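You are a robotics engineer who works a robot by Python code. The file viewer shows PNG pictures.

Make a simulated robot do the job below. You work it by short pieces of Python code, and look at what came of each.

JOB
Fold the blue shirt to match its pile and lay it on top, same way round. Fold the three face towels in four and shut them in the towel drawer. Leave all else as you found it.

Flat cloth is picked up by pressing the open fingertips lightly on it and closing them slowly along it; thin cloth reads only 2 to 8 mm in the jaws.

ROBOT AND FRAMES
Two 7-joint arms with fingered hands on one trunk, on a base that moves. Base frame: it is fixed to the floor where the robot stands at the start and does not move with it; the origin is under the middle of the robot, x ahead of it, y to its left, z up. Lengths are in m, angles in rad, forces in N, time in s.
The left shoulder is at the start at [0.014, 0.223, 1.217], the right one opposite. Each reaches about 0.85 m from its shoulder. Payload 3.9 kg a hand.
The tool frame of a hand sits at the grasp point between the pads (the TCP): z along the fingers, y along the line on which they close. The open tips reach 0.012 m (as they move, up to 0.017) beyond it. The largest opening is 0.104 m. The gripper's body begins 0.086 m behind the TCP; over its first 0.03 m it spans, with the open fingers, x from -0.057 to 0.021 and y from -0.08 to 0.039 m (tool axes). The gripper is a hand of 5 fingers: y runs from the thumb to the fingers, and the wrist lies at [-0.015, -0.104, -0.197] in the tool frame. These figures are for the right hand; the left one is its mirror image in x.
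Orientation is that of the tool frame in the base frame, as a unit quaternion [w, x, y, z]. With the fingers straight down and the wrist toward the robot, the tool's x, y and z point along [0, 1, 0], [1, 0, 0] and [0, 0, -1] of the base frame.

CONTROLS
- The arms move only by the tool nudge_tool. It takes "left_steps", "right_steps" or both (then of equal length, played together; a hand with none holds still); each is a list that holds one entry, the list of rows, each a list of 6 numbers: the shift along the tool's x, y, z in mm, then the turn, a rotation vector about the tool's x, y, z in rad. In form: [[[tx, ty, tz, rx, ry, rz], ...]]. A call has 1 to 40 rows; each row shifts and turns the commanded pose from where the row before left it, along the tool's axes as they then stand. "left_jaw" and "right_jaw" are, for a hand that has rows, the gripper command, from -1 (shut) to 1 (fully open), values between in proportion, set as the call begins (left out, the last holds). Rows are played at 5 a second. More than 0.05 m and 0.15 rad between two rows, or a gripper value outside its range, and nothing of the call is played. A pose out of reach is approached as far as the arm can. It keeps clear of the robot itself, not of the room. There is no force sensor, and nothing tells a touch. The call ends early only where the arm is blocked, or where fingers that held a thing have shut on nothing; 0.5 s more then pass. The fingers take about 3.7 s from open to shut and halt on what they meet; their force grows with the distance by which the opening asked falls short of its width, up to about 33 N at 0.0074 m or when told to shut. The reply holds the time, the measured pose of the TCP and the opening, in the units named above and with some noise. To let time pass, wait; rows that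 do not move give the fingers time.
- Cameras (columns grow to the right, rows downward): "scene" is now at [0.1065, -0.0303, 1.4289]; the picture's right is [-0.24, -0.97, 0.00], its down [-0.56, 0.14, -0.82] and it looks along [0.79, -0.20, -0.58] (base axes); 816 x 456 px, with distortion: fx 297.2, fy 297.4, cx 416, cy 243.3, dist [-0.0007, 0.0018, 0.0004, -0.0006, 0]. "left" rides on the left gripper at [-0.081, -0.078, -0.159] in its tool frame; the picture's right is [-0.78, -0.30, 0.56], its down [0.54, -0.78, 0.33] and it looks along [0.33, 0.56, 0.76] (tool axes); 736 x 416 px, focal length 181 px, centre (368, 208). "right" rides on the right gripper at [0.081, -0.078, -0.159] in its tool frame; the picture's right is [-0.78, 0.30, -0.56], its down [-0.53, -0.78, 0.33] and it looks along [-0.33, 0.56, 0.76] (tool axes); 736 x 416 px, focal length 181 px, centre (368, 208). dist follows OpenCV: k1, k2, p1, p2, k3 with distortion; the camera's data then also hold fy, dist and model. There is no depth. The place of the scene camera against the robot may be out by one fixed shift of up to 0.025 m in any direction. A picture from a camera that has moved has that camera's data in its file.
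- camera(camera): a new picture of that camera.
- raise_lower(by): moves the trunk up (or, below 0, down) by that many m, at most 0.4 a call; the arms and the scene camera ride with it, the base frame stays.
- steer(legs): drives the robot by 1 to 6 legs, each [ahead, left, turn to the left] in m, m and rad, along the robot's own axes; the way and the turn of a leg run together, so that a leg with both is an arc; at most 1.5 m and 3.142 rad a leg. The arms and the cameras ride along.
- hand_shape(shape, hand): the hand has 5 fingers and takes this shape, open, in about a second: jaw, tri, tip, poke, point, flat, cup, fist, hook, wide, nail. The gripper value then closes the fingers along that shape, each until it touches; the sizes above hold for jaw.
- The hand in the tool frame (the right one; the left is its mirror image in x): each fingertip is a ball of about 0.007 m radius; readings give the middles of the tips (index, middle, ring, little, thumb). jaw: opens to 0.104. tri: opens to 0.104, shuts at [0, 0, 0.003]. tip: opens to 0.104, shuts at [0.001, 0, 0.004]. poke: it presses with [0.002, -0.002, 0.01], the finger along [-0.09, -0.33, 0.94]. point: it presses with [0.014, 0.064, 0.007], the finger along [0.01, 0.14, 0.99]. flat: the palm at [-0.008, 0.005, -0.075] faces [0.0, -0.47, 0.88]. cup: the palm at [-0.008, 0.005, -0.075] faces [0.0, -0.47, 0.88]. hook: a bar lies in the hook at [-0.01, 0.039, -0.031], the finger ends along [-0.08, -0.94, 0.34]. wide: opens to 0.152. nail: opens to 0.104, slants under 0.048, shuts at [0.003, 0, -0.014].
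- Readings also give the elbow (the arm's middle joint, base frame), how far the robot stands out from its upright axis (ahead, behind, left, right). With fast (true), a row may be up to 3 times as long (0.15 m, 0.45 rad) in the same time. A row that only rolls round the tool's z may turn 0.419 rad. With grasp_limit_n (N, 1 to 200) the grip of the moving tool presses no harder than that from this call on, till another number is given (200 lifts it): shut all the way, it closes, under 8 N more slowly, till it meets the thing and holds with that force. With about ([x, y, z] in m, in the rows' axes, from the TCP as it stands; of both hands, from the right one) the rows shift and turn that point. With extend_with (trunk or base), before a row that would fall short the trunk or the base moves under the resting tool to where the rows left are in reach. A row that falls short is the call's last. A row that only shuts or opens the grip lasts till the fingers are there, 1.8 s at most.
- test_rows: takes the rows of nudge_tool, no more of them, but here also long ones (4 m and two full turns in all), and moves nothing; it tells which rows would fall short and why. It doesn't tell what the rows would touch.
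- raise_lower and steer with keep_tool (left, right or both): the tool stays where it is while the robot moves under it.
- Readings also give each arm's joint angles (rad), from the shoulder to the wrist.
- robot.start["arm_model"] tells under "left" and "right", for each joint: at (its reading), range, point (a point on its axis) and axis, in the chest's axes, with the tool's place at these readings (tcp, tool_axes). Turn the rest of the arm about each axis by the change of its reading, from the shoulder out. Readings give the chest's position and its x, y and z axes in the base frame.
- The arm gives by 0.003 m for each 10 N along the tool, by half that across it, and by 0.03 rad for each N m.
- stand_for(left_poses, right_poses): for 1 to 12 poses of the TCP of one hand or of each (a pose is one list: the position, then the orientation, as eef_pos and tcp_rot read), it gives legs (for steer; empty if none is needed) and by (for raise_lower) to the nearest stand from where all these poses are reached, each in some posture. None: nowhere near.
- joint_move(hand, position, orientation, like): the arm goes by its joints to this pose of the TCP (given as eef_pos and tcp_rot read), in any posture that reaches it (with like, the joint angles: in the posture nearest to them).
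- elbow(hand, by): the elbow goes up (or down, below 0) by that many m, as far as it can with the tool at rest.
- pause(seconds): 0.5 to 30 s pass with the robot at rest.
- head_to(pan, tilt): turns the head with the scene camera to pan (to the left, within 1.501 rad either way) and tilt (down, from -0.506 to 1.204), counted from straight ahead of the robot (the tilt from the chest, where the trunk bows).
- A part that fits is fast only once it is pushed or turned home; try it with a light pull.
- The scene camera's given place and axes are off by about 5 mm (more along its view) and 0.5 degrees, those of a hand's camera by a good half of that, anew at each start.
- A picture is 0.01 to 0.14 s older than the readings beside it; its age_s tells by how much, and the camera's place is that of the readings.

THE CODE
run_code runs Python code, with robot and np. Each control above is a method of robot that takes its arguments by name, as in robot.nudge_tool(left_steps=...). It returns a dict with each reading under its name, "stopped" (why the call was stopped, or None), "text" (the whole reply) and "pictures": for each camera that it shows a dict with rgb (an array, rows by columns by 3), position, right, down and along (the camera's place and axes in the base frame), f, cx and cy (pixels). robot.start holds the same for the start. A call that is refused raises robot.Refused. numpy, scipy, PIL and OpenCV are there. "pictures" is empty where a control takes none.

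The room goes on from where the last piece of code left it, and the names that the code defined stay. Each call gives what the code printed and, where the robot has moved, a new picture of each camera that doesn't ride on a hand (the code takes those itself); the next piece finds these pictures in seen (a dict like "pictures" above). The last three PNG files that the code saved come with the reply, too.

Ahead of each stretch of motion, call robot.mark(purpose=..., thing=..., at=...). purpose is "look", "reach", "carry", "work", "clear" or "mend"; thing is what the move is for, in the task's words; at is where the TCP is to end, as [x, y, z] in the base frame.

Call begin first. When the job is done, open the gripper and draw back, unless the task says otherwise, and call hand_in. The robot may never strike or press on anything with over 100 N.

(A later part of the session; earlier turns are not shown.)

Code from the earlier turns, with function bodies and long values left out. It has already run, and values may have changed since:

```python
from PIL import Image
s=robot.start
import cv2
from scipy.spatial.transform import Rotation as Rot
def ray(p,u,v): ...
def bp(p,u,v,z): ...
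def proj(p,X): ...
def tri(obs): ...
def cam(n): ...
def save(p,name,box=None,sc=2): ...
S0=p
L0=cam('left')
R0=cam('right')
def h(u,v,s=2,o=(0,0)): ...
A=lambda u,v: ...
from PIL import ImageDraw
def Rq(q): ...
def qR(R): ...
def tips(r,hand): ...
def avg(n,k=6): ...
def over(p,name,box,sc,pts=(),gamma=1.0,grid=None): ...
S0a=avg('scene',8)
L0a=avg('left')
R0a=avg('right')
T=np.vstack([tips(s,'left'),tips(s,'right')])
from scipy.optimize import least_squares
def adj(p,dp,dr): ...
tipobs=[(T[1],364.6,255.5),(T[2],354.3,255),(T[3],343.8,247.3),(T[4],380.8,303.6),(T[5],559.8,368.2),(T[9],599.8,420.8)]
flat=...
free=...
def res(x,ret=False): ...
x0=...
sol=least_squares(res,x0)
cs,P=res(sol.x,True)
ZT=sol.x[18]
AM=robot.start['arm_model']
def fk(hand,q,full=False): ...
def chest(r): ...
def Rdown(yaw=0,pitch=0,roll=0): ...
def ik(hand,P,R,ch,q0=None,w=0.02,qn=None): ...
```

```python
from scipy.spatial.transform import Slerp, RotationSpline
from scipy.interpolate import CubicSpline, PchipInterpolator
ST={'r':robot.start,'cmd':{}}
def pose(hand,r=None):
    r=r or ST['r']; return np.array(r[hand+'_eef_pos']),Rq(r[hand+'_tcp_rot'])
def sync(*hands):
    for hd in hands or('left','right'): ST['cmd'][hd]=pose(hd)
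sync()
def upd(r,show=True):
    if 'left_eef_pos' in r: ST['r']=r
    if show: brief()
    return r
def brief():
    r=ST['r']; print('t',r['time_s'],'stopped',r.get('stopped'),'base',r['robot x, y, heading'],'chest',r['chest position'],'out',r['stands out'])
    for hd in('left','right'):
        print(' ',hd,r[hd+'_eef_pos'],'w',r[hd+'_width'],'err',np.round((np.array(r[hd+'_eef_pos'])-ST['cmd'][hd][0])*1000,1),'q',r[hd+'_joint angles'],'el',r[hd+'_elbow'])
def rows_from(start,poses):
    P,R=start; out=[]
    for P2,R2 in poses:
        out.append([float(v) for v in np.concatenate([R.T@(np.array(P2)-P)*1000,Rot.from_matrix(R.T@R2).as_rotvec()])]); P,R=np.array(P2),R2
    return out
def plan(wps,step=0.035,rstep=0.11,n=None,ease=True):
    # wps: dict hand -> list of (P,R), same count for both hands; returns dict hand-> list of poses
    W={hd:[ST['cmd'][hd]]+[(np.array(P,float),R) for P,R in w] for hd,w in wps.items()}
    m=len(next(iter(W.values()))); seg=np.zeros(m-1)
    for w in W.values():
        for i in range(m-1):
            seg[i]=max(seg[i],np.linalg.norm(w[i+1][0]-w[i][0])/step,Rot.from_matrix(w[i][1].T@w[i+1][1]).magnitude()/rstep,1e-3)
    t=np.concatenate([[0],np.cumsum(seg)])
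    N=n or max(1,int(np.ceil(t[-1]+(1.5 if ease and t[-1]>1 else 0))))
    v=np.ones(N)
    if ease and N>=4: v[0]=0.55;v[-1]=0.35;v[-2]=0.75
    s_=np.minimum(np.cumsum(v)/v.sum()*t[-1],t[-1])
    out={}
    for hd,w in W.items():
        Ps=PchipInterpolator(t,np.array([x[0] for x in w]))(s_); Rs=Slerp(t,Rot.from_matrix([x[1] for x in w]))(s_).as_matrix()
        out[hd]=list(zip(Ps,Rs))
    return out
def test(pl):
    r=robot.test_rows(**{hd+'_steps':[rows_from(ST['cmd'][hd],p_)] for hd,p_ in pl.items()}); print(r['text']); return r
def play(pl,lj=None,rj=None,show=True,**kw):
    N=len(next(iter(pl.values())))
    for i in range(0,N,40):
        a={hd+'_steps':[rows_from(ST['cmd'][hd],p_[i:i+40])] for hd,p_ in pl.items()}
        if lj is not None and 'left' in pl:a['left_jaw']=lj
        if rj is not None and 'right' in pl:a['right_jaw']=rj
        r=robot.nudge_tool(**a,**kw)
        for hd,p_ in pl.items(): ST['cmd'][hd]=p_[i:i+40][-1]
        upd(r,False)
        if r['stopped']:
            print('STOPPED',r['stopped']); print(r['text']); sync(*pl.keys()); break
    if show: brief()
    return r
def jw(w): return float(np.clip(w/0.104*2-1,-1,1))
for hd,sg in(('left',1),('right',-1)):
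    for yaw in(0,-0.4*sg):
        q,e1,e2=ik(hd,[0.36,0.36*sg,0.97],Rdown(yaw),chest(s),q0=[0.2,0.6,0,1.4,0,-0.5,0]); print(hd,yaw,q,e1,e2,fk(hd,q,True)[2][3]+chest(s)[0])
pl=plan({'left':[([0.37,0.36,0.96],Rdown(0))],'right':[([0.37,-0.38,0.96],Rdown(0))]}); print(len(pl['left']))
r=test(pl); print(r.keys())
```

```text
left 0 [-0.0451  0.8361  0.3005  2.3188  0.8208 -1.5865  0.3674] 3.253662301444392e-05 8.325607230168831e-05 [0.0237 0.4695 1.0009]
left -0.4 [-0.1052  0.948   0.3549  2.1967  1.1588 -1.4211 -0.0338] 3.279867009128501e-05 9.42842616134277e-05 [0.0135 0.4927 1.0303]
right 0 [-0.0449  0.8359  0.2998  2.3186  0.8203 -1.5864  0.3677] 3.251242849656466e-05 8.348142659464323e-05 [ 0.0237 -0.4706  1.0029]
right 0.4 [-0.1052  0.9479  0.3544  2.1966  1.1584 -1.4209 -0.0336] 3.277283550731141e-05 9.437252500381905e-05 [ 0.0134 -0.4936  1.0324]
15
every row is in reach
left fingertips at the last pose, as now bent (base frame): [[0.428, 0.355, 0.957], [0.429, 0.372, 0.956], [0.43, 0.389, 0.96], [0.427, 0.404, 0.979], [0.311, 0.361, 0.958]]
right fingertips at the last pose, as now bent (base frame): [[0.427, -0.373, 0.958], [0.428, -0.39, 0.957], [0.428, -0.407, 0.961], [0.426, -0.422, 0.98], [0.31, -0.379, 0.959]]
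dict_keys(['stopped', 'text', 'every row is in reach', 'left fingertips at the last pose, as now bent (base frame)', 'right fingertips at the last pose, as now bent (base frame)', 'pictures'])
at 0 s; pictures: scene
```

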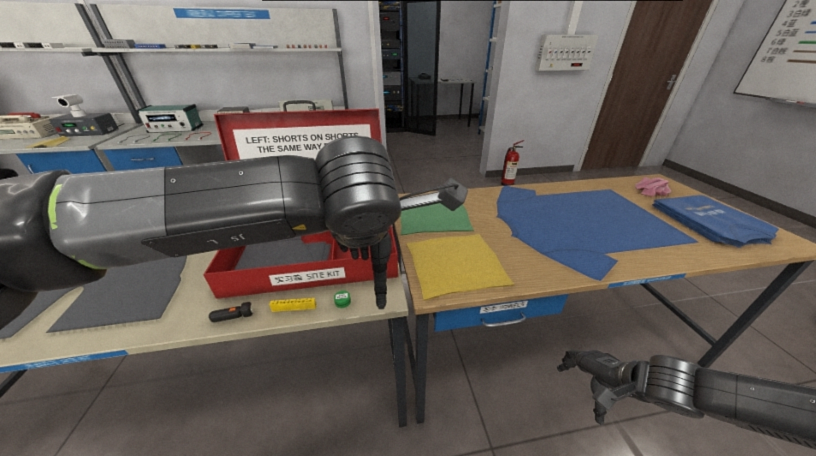

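```python
robot.mark(purpose='reach',thing='blue shirt',at=[0.40,0.34,0.95])
pl=plan({'left':[([0.40,0.34,0.95],Rdown(0))],'right':[([0.40,-0.36,0.95],Rdown(0))]})
r=play(pl,lj=jw(0.05),rj=jw(0.05))
print(r['text'])
L1=avg('left',3);R1=avg('right',3);S1=avg('scene',4)
save(L1,'l.png');save(R1,'r.png')
```

```text
t 4.0 stopped None base [0.0024, 0.0025, 0.0] chest [-0.0261, 0.0, 1.2172] out [0.47, 0.35, 0.62, 0.61]
  left [0.4004, 0.3411, 0.9508] w 0.0497 err [0.4 1.1 0.8] q [1.567, 1.461, -1.803, 2.211, -2.264, 0.948, -2.152] el [0.069, 0.547, 1.212]
  right [0.399, -0.3591, 0.9508] w 0.0499 err [-1.   0.9  0.8] q [-0.501, 1.937, 0.066, 2.185, 0.831, -0.625, 1.253] el [0.09, -0.528, 1.311]
time_s: 4.0
left_eef_pos: [0.4004, 0.3411, 0.9508]
left_tcp_rot: [0.0, 0.707, 0.707, 0.0]
left_width: 0.0497
left_shape: jaw
left_fingertips: [[-0.0063, 0.031, 0.0044], [0.0109, 0.0323, 0.0023], [0.0271, 0.0333, -0.0003], [0.0433, 0.035, -0.011], [0.0, -0.0329, 0.0028]]
left_joint angles: [1.567, 1.461, -1.803, 2.211, -2.264, 0.948, -2.152]
left_elbow: [0.069, 0.547, 1.212]
right_eef_pos: [0.399, -0.3591, 0.9508]
right_tcp_rot: [-0.001, 0.707, 0.708, 0.001]
right_width: 0.0499
right_shape: jaw
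right_fingertips: [[0.0065, 0.0324, 0.0037], [-0.0112, 0.0321, 0.0027], [-0.0269, 0.0328, -0.0001], [-0.043, 0.0343, -0.0124], [-0.0007, -0.0326, 0.0025]]
right_joint angles: [-0.501, 1.937, 0.066, 2.185, 0.831, -0.625, 1.253]
right_elbow: [0.09, -0.528, 1.311]
left joints allow a turn about the tool's z of: [0.349, -5.585]
right joints allow a turn about the tool's z of: [2.269, -6.283]
trunk travel left (down, up): [-0.331, 0.06]
robot x, y, heading: [0.0024, 0.0025, 0.0]
stands out: [0.47, 0.35, 0.62, 0.61]
chest position: [-0.0261, 0.0, 1.2172]
chest axes: [[0.9999, 0.0, -0.0142], [0.0, 1.0, 0.0], [0.0142, 0.0, 0.9999]]
head pan, tilt: [-0.244, 0.6]
at 4 s; pictures: scene, l.png, r.png
```

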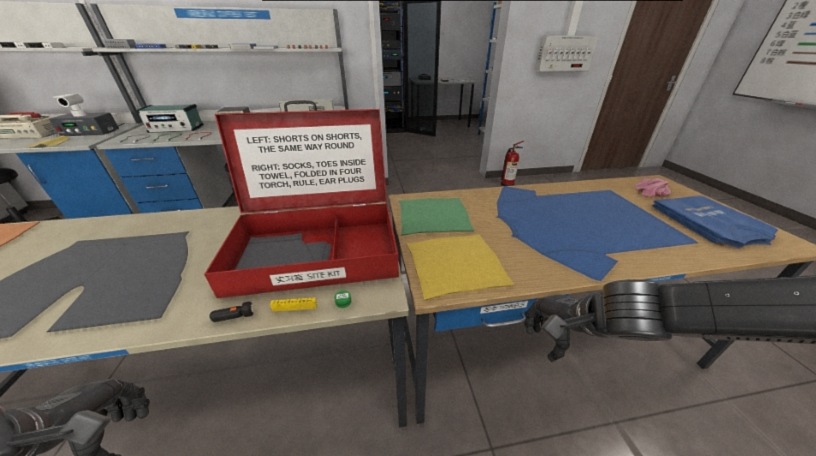

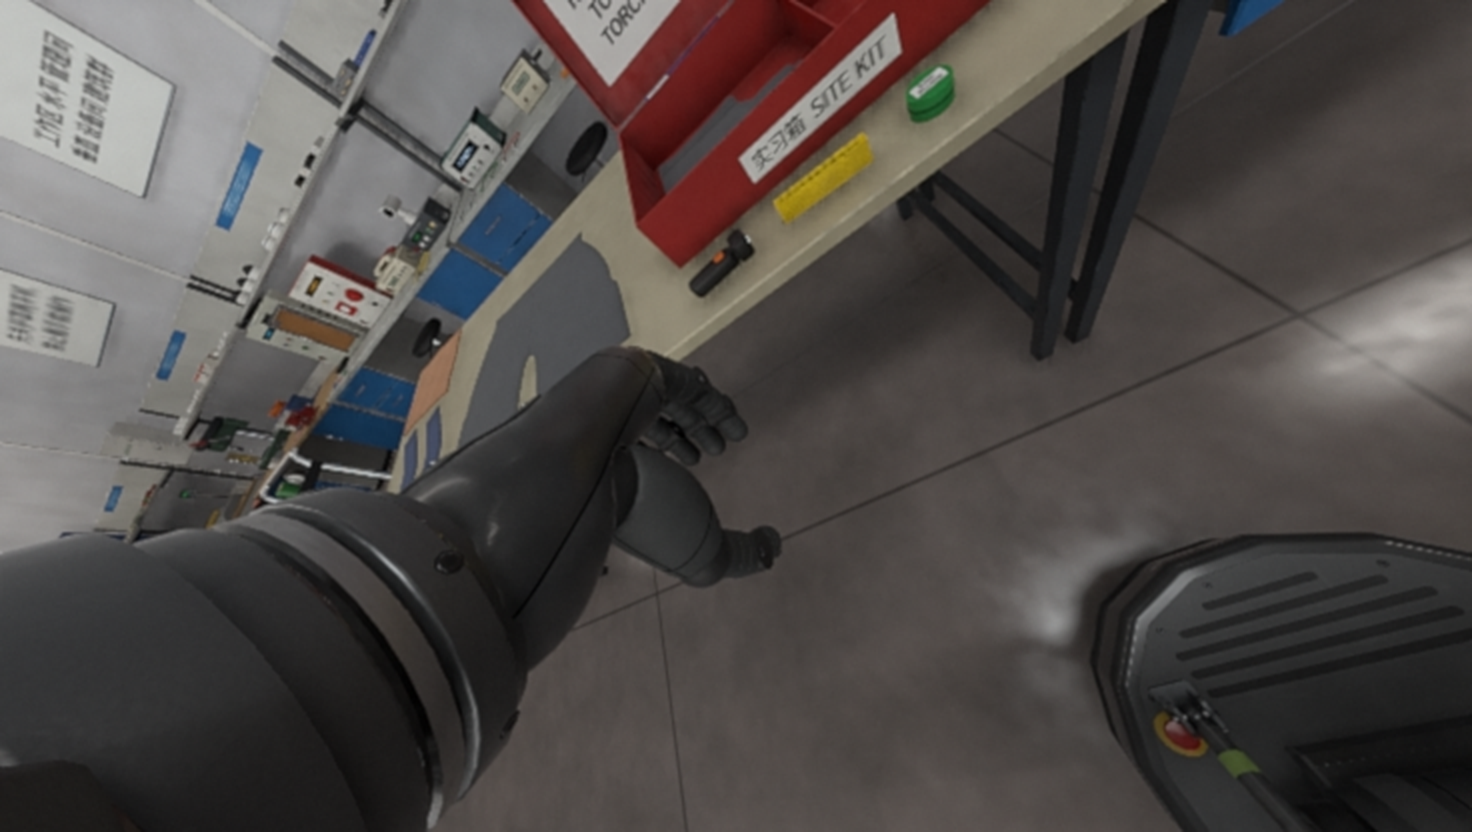

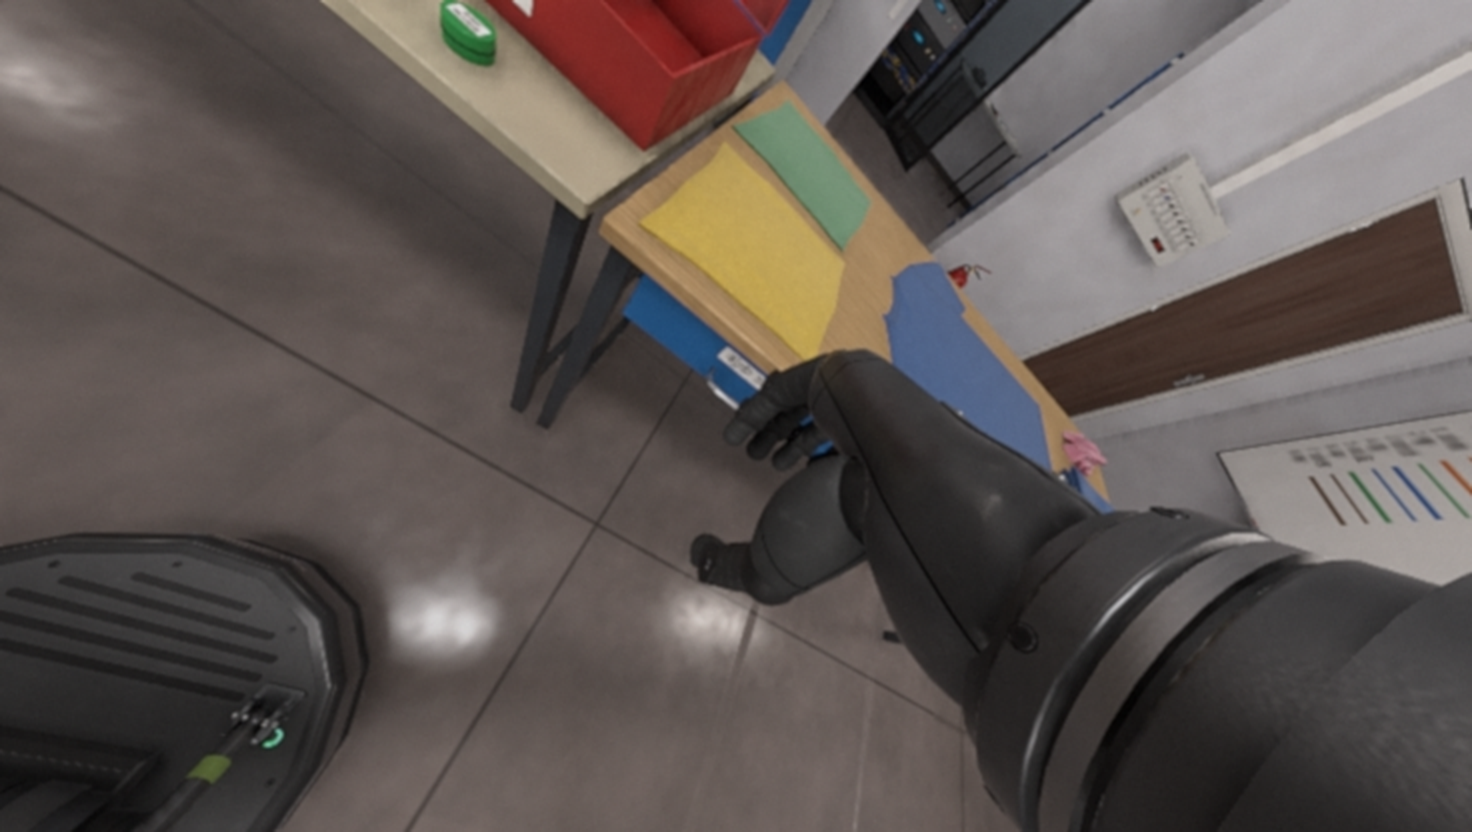

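```python
robot.mark(purpose='look',thing='blue shirt',at=[0.40,0.34,0.95])
r=upd(robot.head_to(pan=0,tilt=1.05))
S2=avg('scene',4); print({k:v for k,v in S2.items() if k!='rgb'})
T2=np.vstack([tips(ST['r'],'left'),tips(ST['r'],'right')])
over(S2,'a.png',(0,0,816,456),2,T2,0.7,50)
```

```text
t 5.3 stopped None base [0.0024, 0.0025, 0.0] chest [-0.026, 0.0, 1.2172] out [0.47, 0.35, 0.62, 0.61]
  left [0.4005, 0.341, 0.9509] w 0.0497 err [0.5 1.  0.9] q [1.567, 1.461, -1.803, 2.211, -2.264, 0.948, -2.152] el [0.069, 0.547, 1.212]
  right [0.399, -0.3592, 0.9507] w 0.0499 err [-1.   0.8  0.7] q [-0.501, 1.937, 0.066, 2.185, 0.831, -0.625, 1.253] el [0.09, -0.528, 1.311]
{'position': array([ 0.077 , -0.0001,  1.3854]), 'right': array([-0.0016, -1.    ,  0.    ]), 'down': array([-0.8743,  0.0014, -0.4854]), 'along': array([ 0.4854, -0.0008, -0.8743]), 'f': 297.2, 'cx': 416.0, 'cy': 243.3, 'fy': 297.4, 'dist': array([-0.0007,  0.0018,  0.0004, -0.0006,  0.    ]), 'model': 'radial', 'age_s': 0.033}
at 5 s; pictures: scene, a.png
```

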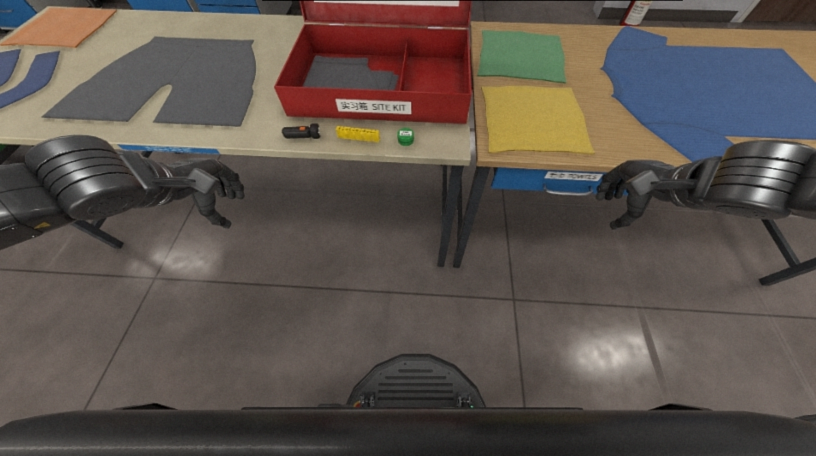

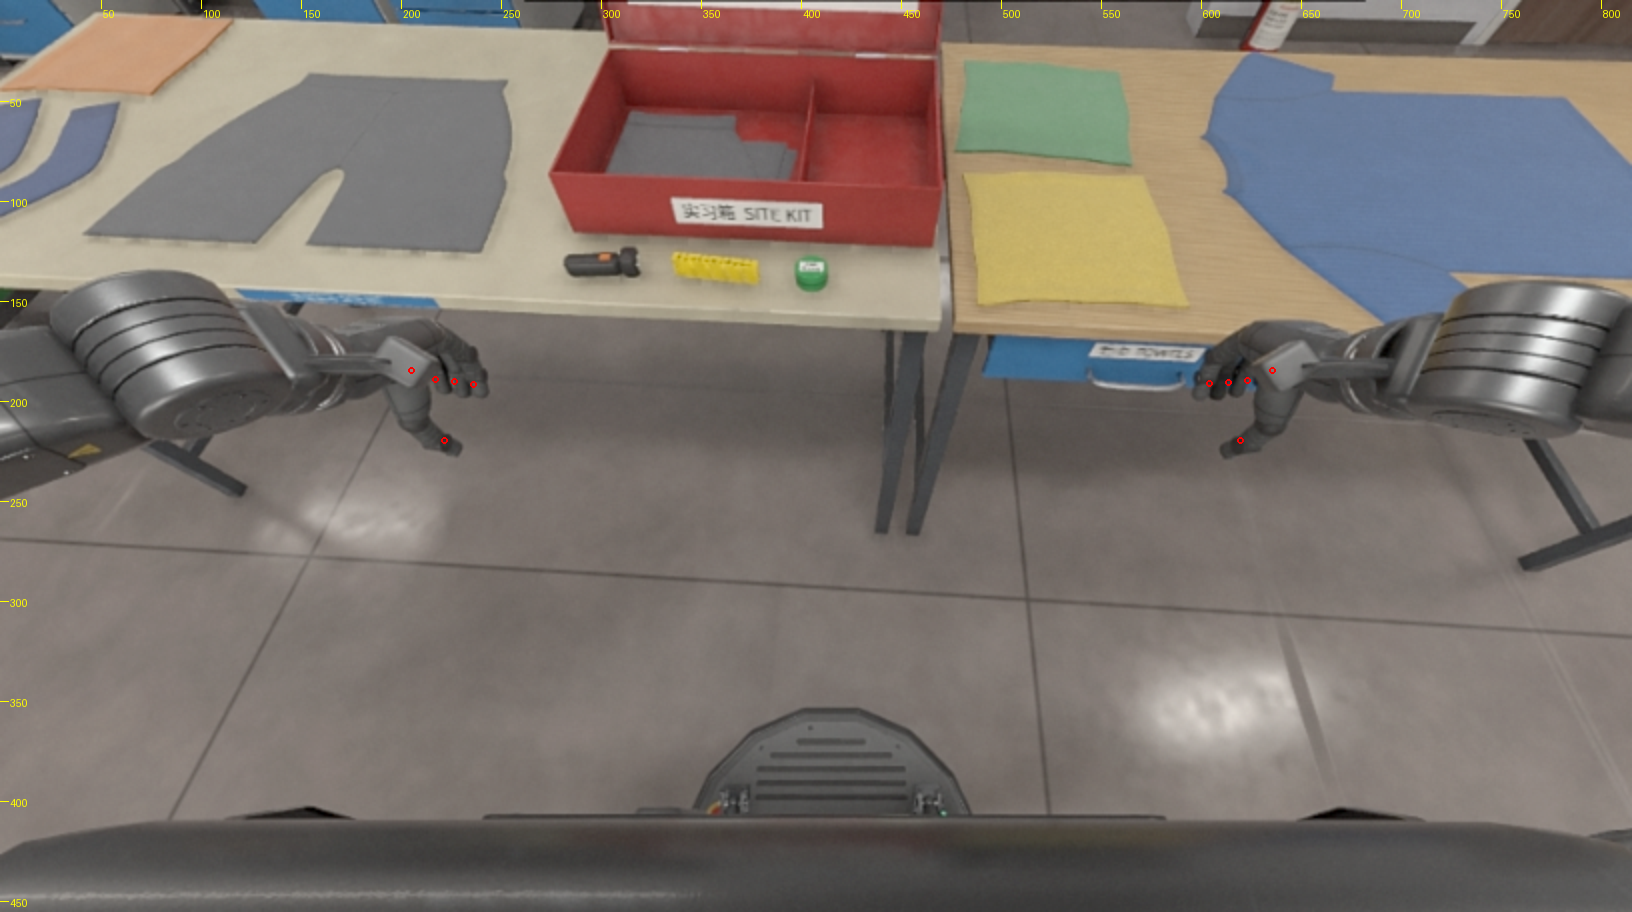

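```python
for x in(0.68,0.72,0.76,0.82,0.9,0.98):
    r=robot.test_rows(right_steps=[rows_from(ST['cmd']['right'],[([x,-0.22,0.80],Rdown(0))])]); print(x,r['text'].split('right fingertips')[0])
```

```text
0.68 right hand would fall short: row 1 (row 1: joint 1, 2 at its end (1 is at the shoulder); short by 0.166 m and 0.0 rad; another posture of the arm reaches the last pose; with extend_with the robot looks for a place from which the rows are in reach)

0.72 right hand would fall short: row 1 (row 1: joint 1, 2 at its end (1 is at the shoulder); short by 0.195 m and 0.0 rad; the last pose is in reach with the trunk moved by -0.15 m; with extend_with the robot looks for a place from which the rows are in reach)

0.76 right hand would fall short: row 1 (row 1: joint 1, 2 at its end (1 is at the shoulder); short by 0.225 m and 0.0 rad; the last pose is in reach with the trunk moved by -0.2 m; with extend_with the robot looks for a place from which the rows are in reach)

0.82 right hand would fall short: row 1 (row 1: joint 1, 2 at its end (1 is at the shoulder); short by 0.274 m and 0.0 rad; the last pose is in reach with the trunk moved by -0.25 m; with extend_with the robot looks for a place from which the rows are in reach)

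0.9 right hand would fall short: row 1 (row 1: joint 1, 2 at its end (1 is at the shoulder); short by 0.341 m and 0.0 rad; no clear posture reaches the last pose from here; it does with the base 0.1 m ahead and 0.0 to the left and the trunk moved by -0.3; with extend_with the robot looks for a place from which the rows are in reach)

0.98 right hand would fall short: row 1 (row 1: joint 1, 2 at its end (1 is at the shoulder); short by 0.412 m and 0.0 rad; no clear posture reaches the last pose from here; it does with the base 0.2 m ahead and 0.0 to the left and the trunk moved by -0.3; with extend_with the robot looks for a place from which the rows are in reach)
at 5 s; pictures: scene
```

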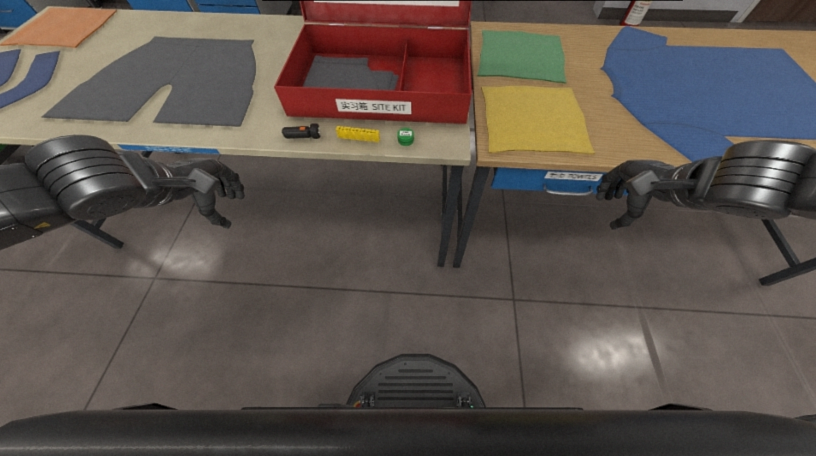

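```python
def Rz(a): return Rot.from_euler('z',a).as_matrix()
def goto(x,y,th,**kw):
    bx,by,bt=ST['r']['robot x, y, heading']; d=th-bt
    v=Rz(-bt-d/2)@np.array([x-bx,y-by,0]); k=1 if abs(d)<1e-6 else (d/2)/np.sin(d/2)
    r=robot.steer(legs=[[float(v[0]*k),float(v[1]*k),float(d)]],**kw); upd(r,False); sync(); brief(); return r
robot.mark(purpose='reach',thing='blue shirt',at=[0.67,-0.72,0.95])
r=goto(0.25,-1.04,-0.059)
S3=avg('scene',6);L3=avg('left',3);R3=avg('right',3)
over(S3,'a.png',(0,0,816,456),2,[],0.9,50);save(L3,'l.png');save(R3,'r.png')
```

```text
t 11.1 stopped None base [0.2549, -1.0298, -0.045] chest [0.2293, -1.0308, 1.2172] out [0.47, 0.35, 0.62, 0.61]
  left [0.6708, -0.7106, 0.9511] w 0.0497 err [0. 0. 0.] q [1.567, 1.461, -1.803, 2.213, -2.264, 0.949, -2.15] el [0.35, -0.49, 1.212]
  right [0.6375, -1.4096, 0.9516] w 0.0499 err [0. 0. 0.] q [-0.497, 1.937, 0.065, 2.185, 0.834, -0.623, 1.251] el [0.321, -1.565, 1.311]
at 11 s; pictures: scene, a.png, l.png, r.png
```

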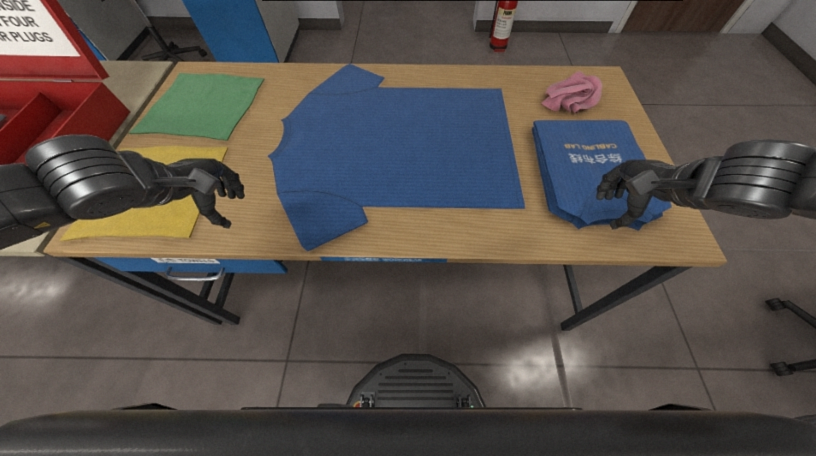

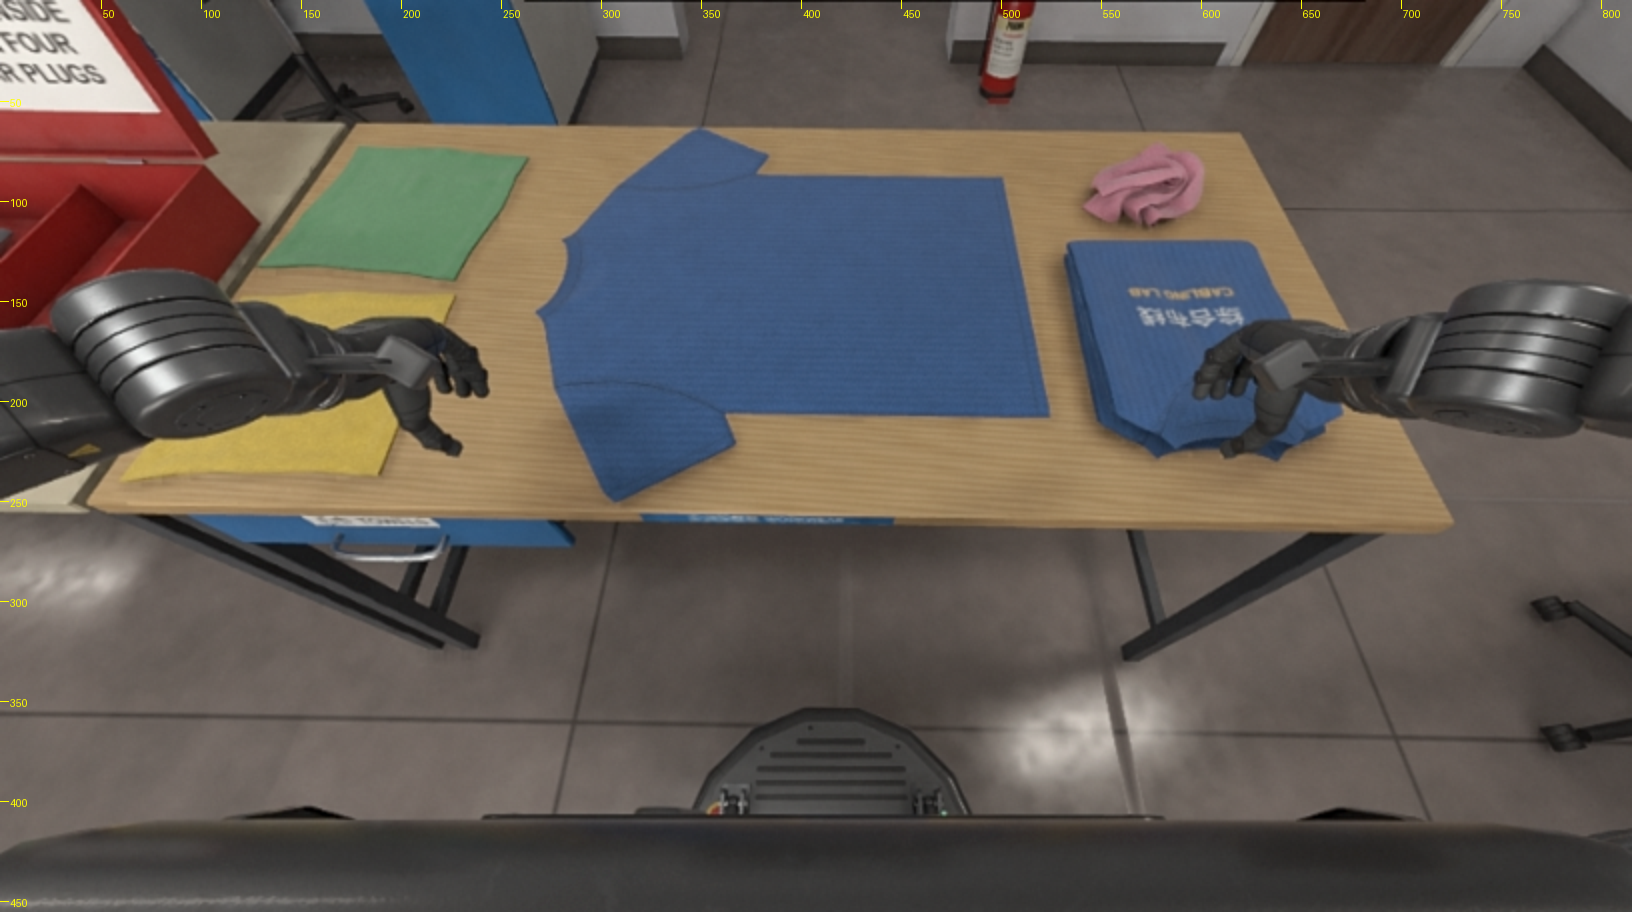

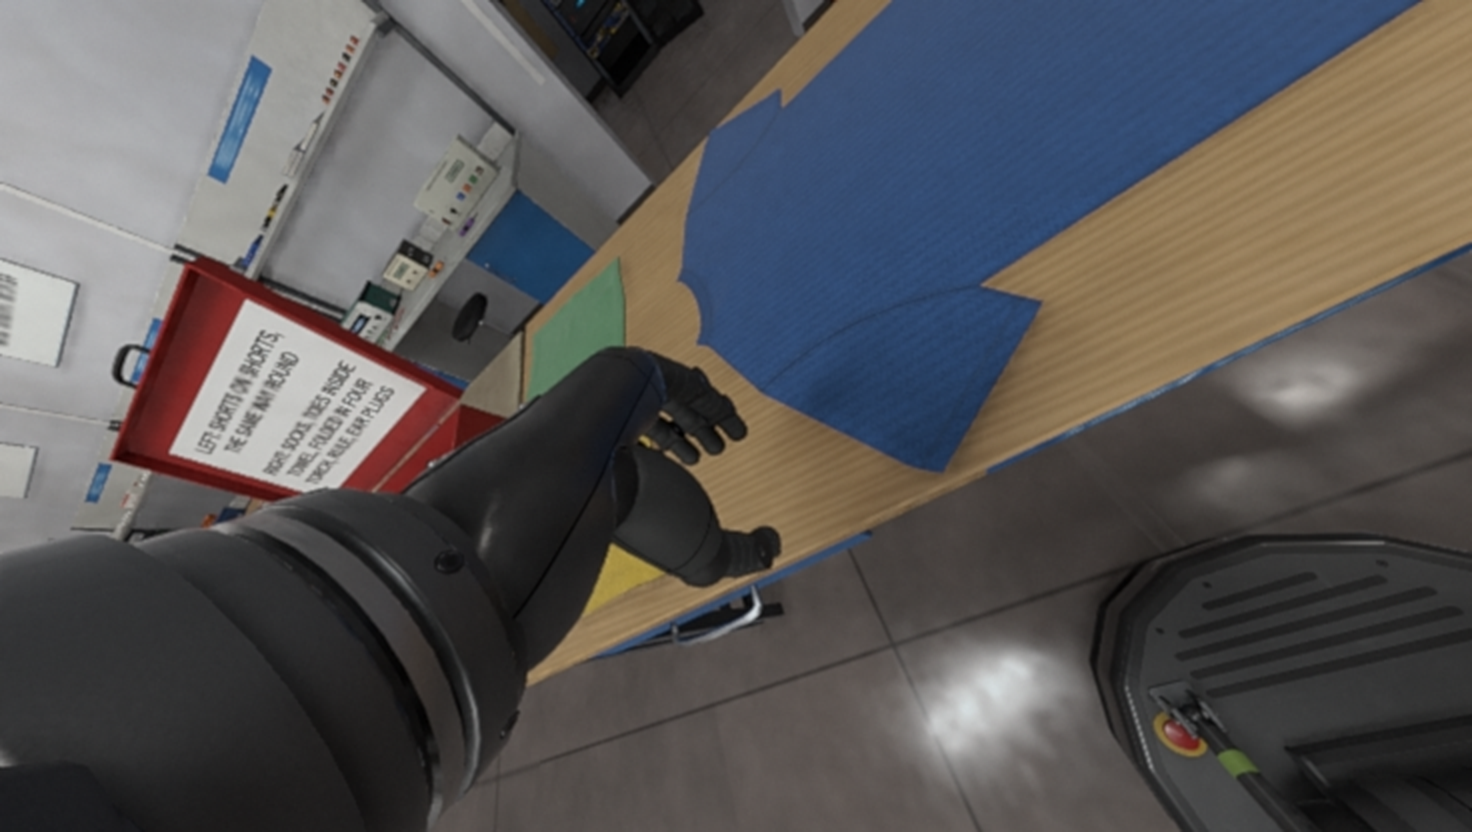

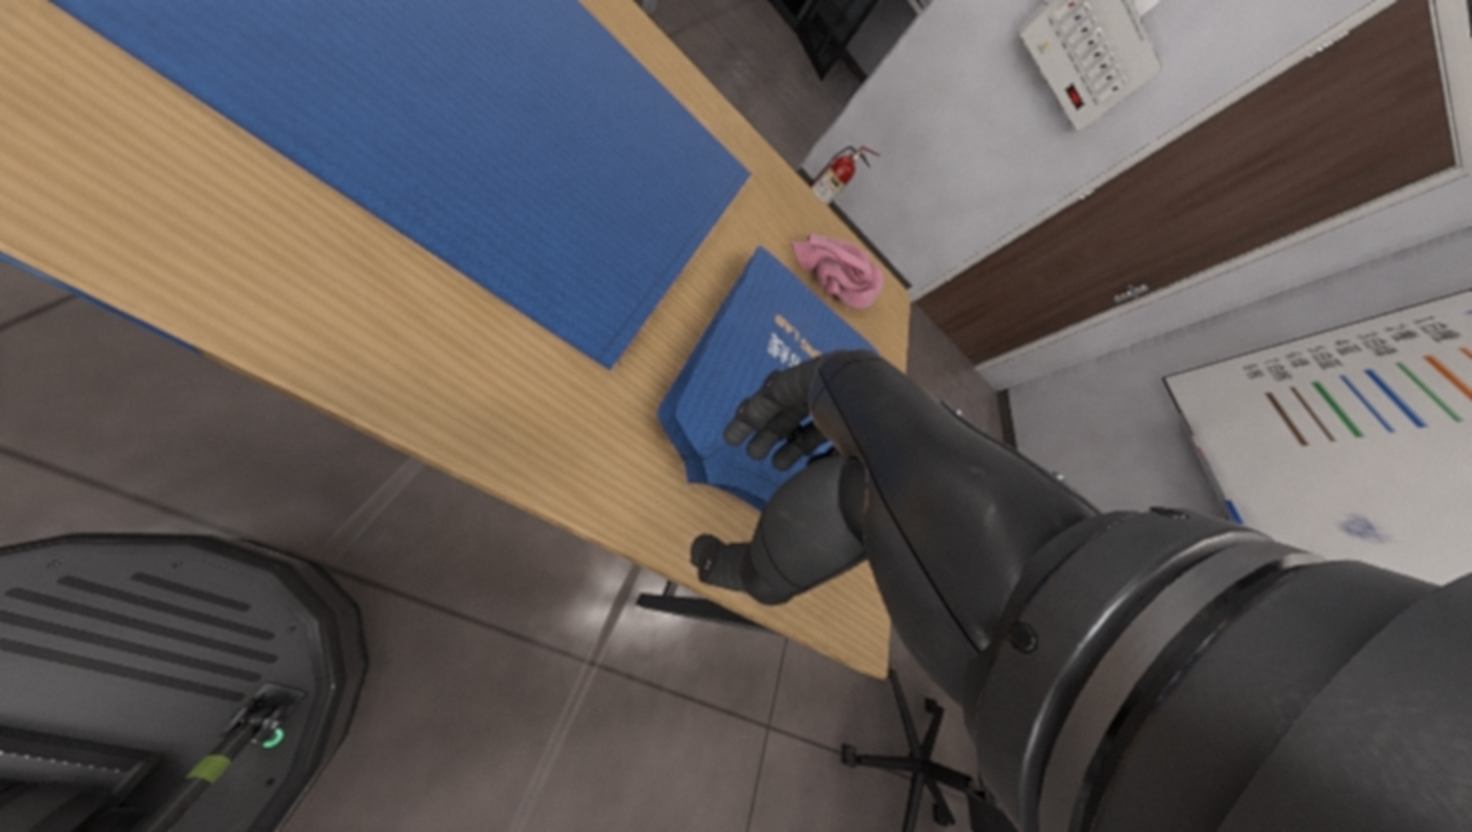

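```python
def mosaic(items,name,rad=10,sc=10,cols=6):
    tiles=[]
    for p,u,v,lab in items:
        u0,v0=int(round(u)),int(round(v))
        im=over(p,None,(u0-rad,v0-rad,u0+rad+1,v0+rad+1),sc,[],0.7); d=ImageDraw.Draw(im)
        x=(u-u0+rad+.5)*sc;y=(v-v0+rad+.5)*sc
        d.line([x-6,y,x+6,y],fill=(255,0,0));d.line([x,y-6,x,y+6],fill=(255,0,0)); d.text((2,2),lab,fill=(255,255,0)); tiles.append(im)
    w=tiles[0].width+4; M=Image.new('RGB',(w*cols,w*((len(tiles)+cols-1)//cols)))
    for i,t in enumerate(tiles): M.paste(t,(i%cols*w,i//cols*w))
    M.save(name)
OB={'cuffTopN':[(S3,*h(616,503)),(L3,*h(943,473))],
'cuffBotN':[(S3,*h(737,443)),(L3,*h(1042,301))],
'armpitN':[(S3,*h(724,413)),(L3,*h(981,286))],
'neckF':[(S3,*h(562,239)),(L3,*h(677,279))],
'cuffBotF':[(S3,*h(769,156)),(L3,*h(779,89))],
'hemN':[(S3,*h(1050,417)),(R3,*h(611,370))],
'hemF':[(S3,*h(1002,178)),(R3,*h(751,174))],
'tFR':[(S3,*h(1453,523)),(R3,*h(888,679))],
'tBR':[(S3,*h(1240,133)),(R3,*h(911,292))],
'gFR':[(S3,*h(529,157)),(L3,*h(619,257))]}
TP=[(S3,*h(452,448),'Lthumb'),(S3,*h(480,390),'Lindex'),(S3,*h(1228,451),'Rthumb'),(S3,*h(1200,392),'Rindex')]
mosaic([(p,u,v,k) for k,o in OB.items() for p,u,v in o]+TP,'a.png')
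over(S3,'b.png',(510,55,700,255),6,[],0.7,10)
```

```text
at 11 s; pictures: a.png, b.png
```

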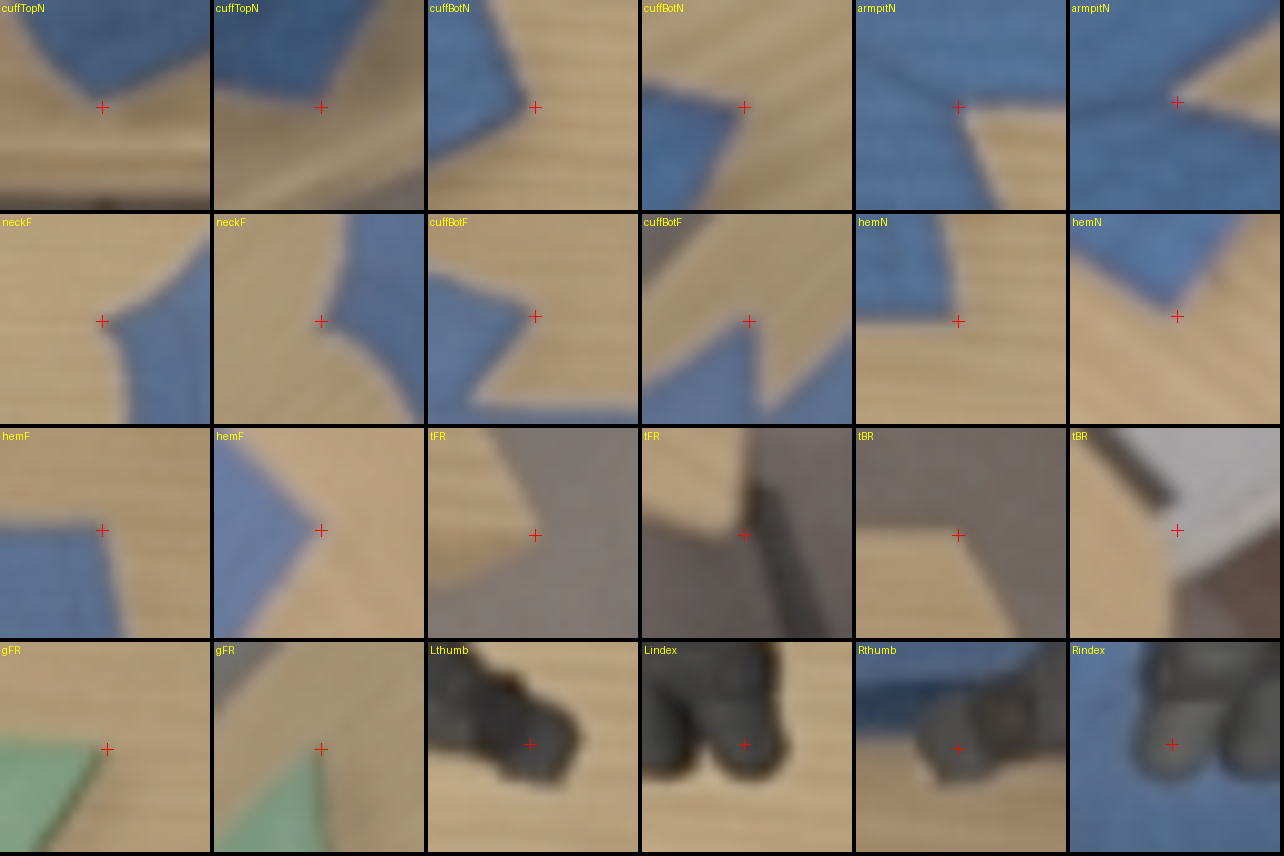

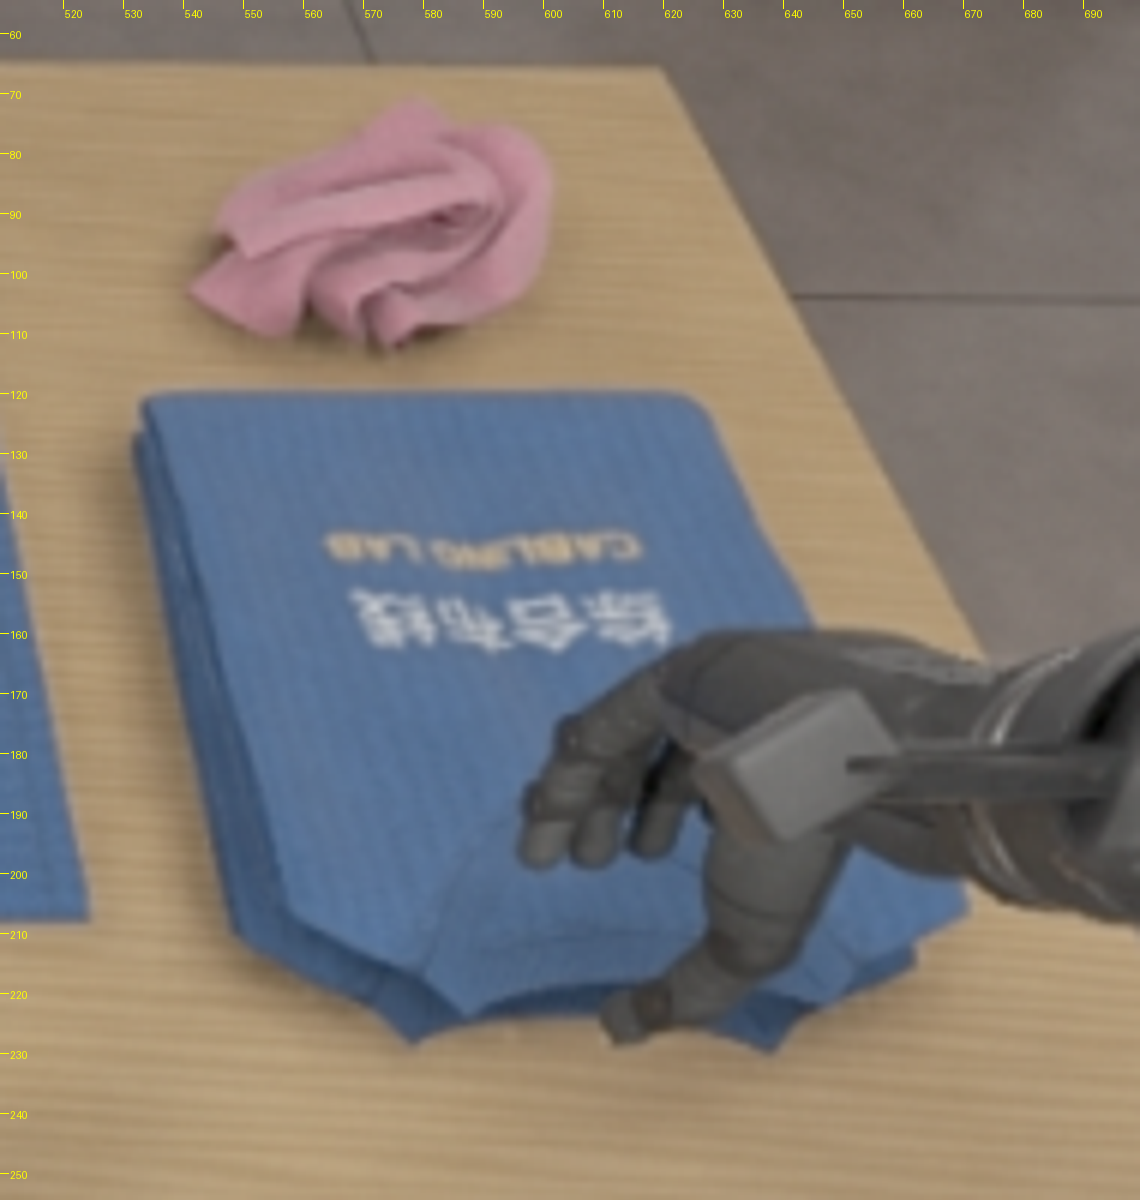

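```python
def tag(p,n,heading=None):
    p['name']=n; p['heading']=ST['r']['robot x, y, heading'][2] if heading is None else heading; return p
for p_,n in((S0a,'scene'),(L0a,'left'),(R0a,'right'),(S1,'scene'),(L1,'left'),(R1,'right'),(S2,'scene')): tag(p_,n,0.0)
for p_,n in((S3,'scene'),(L3,'left'),(R3,'right')): tag(p_,n)
CAL=np.zeros(21)
def cal(p,x=None):
    x=CAL if x is None else x
    i={'scene':0,'left':6,'right':12}[p['name']]; Rm=np.array([p['right'],p['down'],p['along']]).T
    dp=Rm@x[i:i+3]
    if i==0: dp=dp+Rz(p['heading'])@x[18:21]
    return adj(p,dp,x[i+3:i+6])
T3=np.vstack([tips(ST['r'],'left'),tips(ST['r'],'right')])
def o_(p,u,v,du=0,dv=0):
    a=h(u,v); return (p,a[0]+du,a[1]+dv)
FL=[[o_(S3,616,503,0,-0.2),o_(L3,943,473,0,-0.2)],[o_(S3,737,443,-0.5),o_(L3,1042,301,0,0)],[o_(S3,724,413),o_(L3,981,286,-1,-0.4)],[o_(S3,562,239),o_(L3,677,279,0.3)],[o_(S3,769,156,0,-0.6),o_(L3,779,89,0.5,-0.3)],
[o_(S3,1050,417),o_(R3,611,370,-0.7,-0.3)],[o_(S3,1002,178,0,-0.5),o_(R3,751,174,0.2)],[o_(S3,1453,523,0.5),o_(R3,888,679,-0.5,0.7)],[o_(S3,1240,133,0.2,-0.6),o_(R3,911,292,0,0.5)],[o_(S3,529,157,0,-0.6),o_(L3,619,257,-0.2)]]
FL+=[[((S0a,L0a,R0a)[c],u,v) for c,u,v in o] for o in flat]
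FR=[[((S0a,L0a,R0a)[c],u,v) for c,u,v in o] for o in free]
KN=[(S0a,X,u,v) for X,u,v in tipobs]+[(S3,T3[4],*o_(S3,452,448,0.8,-0.2)[1:]),(S3,T3[0],*o_(S3,480,390,0.5,0)[1:]),(S3,T3[9],*o_(S3,1228,451,-0.2,-0.8)[1:]),(S3,T3[5],*o_(S3,1200,392,0,0)[1:])]
def bres(x):
    r=[];c=x[:21];z=x[21]; cc={}
    def C(p):
        if id(p) not in cc: cc[id(p)]=cal(p,c)
        return cc[id(p)]
    r+=list(c/np.array([.004,.004,.008,.007,.007,.007]+[.002,.002,.004,.005,.005,.005]*2+[.012]*3))
    for p,X,u,v in KN: r+=list((proj(C(p),X)[0]-[u,v])/1.0)
    for i,o in enumerate(FL):
        X=[*x[22+2*i:24+2*i],z]
        for p,u,v in o: r+=list((proj(C(p),X)[0]-[u,v])/0.5)
    k=22+2*len(FL)
    for i,o in enumerate(FR):
        for p,u,v in o: r+=list((proj(C(p),x[k+3*i:k+3*i+3])[0]-[u,v])/0.8)
    return np.array(r)
def bundle():
    global CAL,ZC
    x0=np.concatenate([np.zeros(21),[0.788]]+[bp(*o[0],0.788)[:2] for o in FL]+[tri(o)[0] for o in FR])
    so=least_squares(bres,x0); CAL=so.x[:21]; ZC=so.x[21]
    cov=np.linalg.inv(so.jac.T@so.jac); print('cost',so.cost,len(so.fun),'z',ZC,'+-',np.sqrt(cov[21,21])); print(CAL); return so
so=bundle(); print(so.x[22:22+2*len(FL)].reshape(-1,2))
S3c=cal(S3)
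TC=[bp(S3c,*h(u,v),ZC) for u,v in((88,503),(1454,523),(1240.4,132),(356,124))]; print(np.array(TC))
```

```text
cost 21.802375967785654 145 z 0.7843513460473068 +- 0.002185464909159575
[ 0.0001 -0.0006 -0.0013  0.0029 -0.003  -0.0034 -0.0006  0.0013 -0.0014
 -0.0011  0.0002 -0.0024  0.0003 -0.0002  0.0059  0.0039  0.     -0.0005
 -0.0023 -0.0037  0.0121]
[[ 0.6638 -0.7993]
 [ 0.7411 -0.9376]
 [ 0.7873 -0.9197]
 [ 1.1304 -0.6568]
 [ 1.3346 -0.9727]
 [ 0.7625 -1.3332]
 [ 1.253  -1.3623]
 [ 0.5954 -1.7636]
 [ 1.3662 -1.8105]
 [ 1.3467 -0.5596]
 [ 0.7205 -0.21  ]
 [ 0.7156 -0.5107]
 [ 1.0159 -0.5239]
 [ 1.0187 -0.2199]
 [ 1.0487 -0.5114]
 [ 0.9774 -0.6428]
 [ 0.743  -0.9313]
 [ 0.6857 -0.1755]
 [ 1.0867 -0.2157]]
[[ 0.6896 -0.1887  0.7844]
 [ 0.5956 -1.7637  0.7844]
 [ 1.3652 -1.8108  0.7844]
 [ 1.4562 -0.2316  0.7844]]
at 11 s; pictures: none, as the robot has not moved
```

```python
TH=-0.0595; TO=np.array([0.6896,-0.1887,0]); ZT=0.784
def W(a,b,hh=0): return TO+Rz(TH)@np.array([a,b,0])+np.array([0,0,ZT+hh])
def Tb(P):
    q=Rz(-TH)@(np.array(P,float)-TO); q[2]-=ZT; return q
def RT(yaw=0,pitch=0,roll=0): return Rdown(TH+yaw,pitch,roll)
def shot(n='scene',k=4): return cal(tag(avg(n,k),n))
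def ortho(p,name,a=(-0.1,0.8),b=(-1.62,0.02),ppm=1000,hh=0,pts=(),gamma=0.8,grid=0.1,lines=()):
    H=int((a[1]-a[0])*ppm);Wd=int((b[1]-b[0])*ppm)
    aa,bb=np.meshgrid(a[1]-(np.arange(H)+.5)/ppm,b[1]-(np.arange(Wd)+.5)/ppm,indexing='ij')
    X=TO+np.stack([aa,bb,0*aa],-1).reshape(-1,3)@Rz(TH).T+[0,0,ZT+hh]
    uv=proj(p,X); uv[(X-p['position'])@p['along']<0.01]=-99; uv=uv.reshape(H,Wd,2).astype(np.float32)
    o=cv2.remap(p['rgb'],uv[...,0],uv[...,1],cv2.INTER_CUBIC); raw=o.copy()
    if name is None: return raw
    im=Image.fromarray((255*(o/255.)**gamma).astype(np.uint8)); d=ImageDraw.Draw(im,'RGBA')
    px=lambda A_,B_:((b[1]-B_)*ppm,(a[1]-A_)*ppm)
    if grid:
        for v in np.arange(np.ceil(a[0]/grid)*grid,a[1],grid): y=px(v,0)[1]; d.line([0,y,Wd,y],fill=(255,255,255,60)); d.text((2,y+1),'%.2f'%v,fill=(255,255,0))
        for v in np.arange(np.ceil(b[0]/grid)*grid,b[1],grid): x=px(0,v)[0]; d.line([x,0,x,H],fill=(255,255,255,60)); d.text((x+2,2),'%.2f'%v,fill=(255,255,0))
    for q in pts: x,y=px(q[0],q[1]); d.ellipse([x-4,y-4,x+4,y+4],outline=(255,0,0),width=2)
    for ln in lines: d.line([px(q[0],q[1]) for q in ln],fill=(255,0,0,200),width=1)
    im.save(name); return raw
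def tp(p,u,v,hh=0): return Tb(bp(p,u,v,ZT+hh))
ortho(S3c,'a.png')
for n,uv in dict(cuffTopN=(616,503),cuffBotN=(736,443),armpitN=(724,413),shoulderN=(555,388),neckN=(535,313),neckF=(562,239),shoulderF=(618,187),cuffTopF=(700,127),cuffBotF=(769,155),armpitF=(754,174),hemF=(1002,177),hemN=(1050,417)).items(): print(n,tp(S3c,*h(*uv),0.002))
R3c=cal(R3)
B=lambda u,v:h(u,v,6,(510,55))
for n,a_,b_ in(('pile top far-left',B(142,398),h(759,246)),('pile top near-left',B(290,912),h(674,414)),('top neck',B(468,1017),h(707,482)),('bottom neck',B(413,1047),h(688,483)),('pink corner',B(185,290),h(793,243))):
    X,e=tri([(S3c,*a_),(R3c,*b_)]); print(n,Tb(X),e)
for n,uv in dict(fl=(142,398),fr=(705,398),nr=(970,912),nl=(290,912),neckL=(468,1017)).items(): print(n,tp(S3c,*B(*uv),0.03))
print('robot',Tb([*ST['r']['robot x, y, heading'][:2],0]))
```

```text
cuffTopN [ 0.0087 -0.613   0.002 ]
cuffBotN [ 0.0943 -0.7446  0.002 ]
armpitN [ 0.1395 -0.725   0.002 ]
shoulderN [ 0.1759 -0.5007  0.002 ]
neckN [ 0.3088 -0.4398  0.002 ]
neckF [ 0.465  -0.4407  0.002 ]
shoulderF [ 0.594  -0.5023  0.002 ]
cuffTopF [ 0.7671 -0.6158  0.002 ]
cuffBotF [ 0.6859 -0.7447  0.002 ]
armpitF [ 0.6325 -0.7232  0.002 ]
hemF [ 0.6315 -1.1379  0.002 ]
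hemN [ 0.1401 -1.1382  0.002 ]
pile top far-left [ 0.4414 -1.2046  0.0241] [array([-0.1,  0.2]), array([ 0.2, -0.1])]
pile top near-left [ 0.1238 -1.2077  0.0295] [array([0.3, 0.9]), array([ 0.3, -1.1])]
top neck [ 0.0801 -1.2678  0.0261] [array([-0.4, -0.4]), array([0.1, 0.6])]
bottom neck [ 0.0812 -1.2594  0.0005] [array([-0.1, -0.1]), array([0. , 0.1])]
pink corner [ 0.5646 -1.2595 -0.0029] [array([ 0.1, -0.1]), array([-0.1,  0. ])]
fl [ 0.4349 -1.2019  0.03  ]
fr [ 0.4396 -1.4772  0.03  ]
nr [ 0.1306 -1.482   0.03  ]
nl [ 0.1259 -1.2072  0.03  ]
neckL [ 0.0765 -1.2658  0.03  ]
robot [-0.3839 -0.8655 -0.784 ]
at 11 s; pictures: a.png
```

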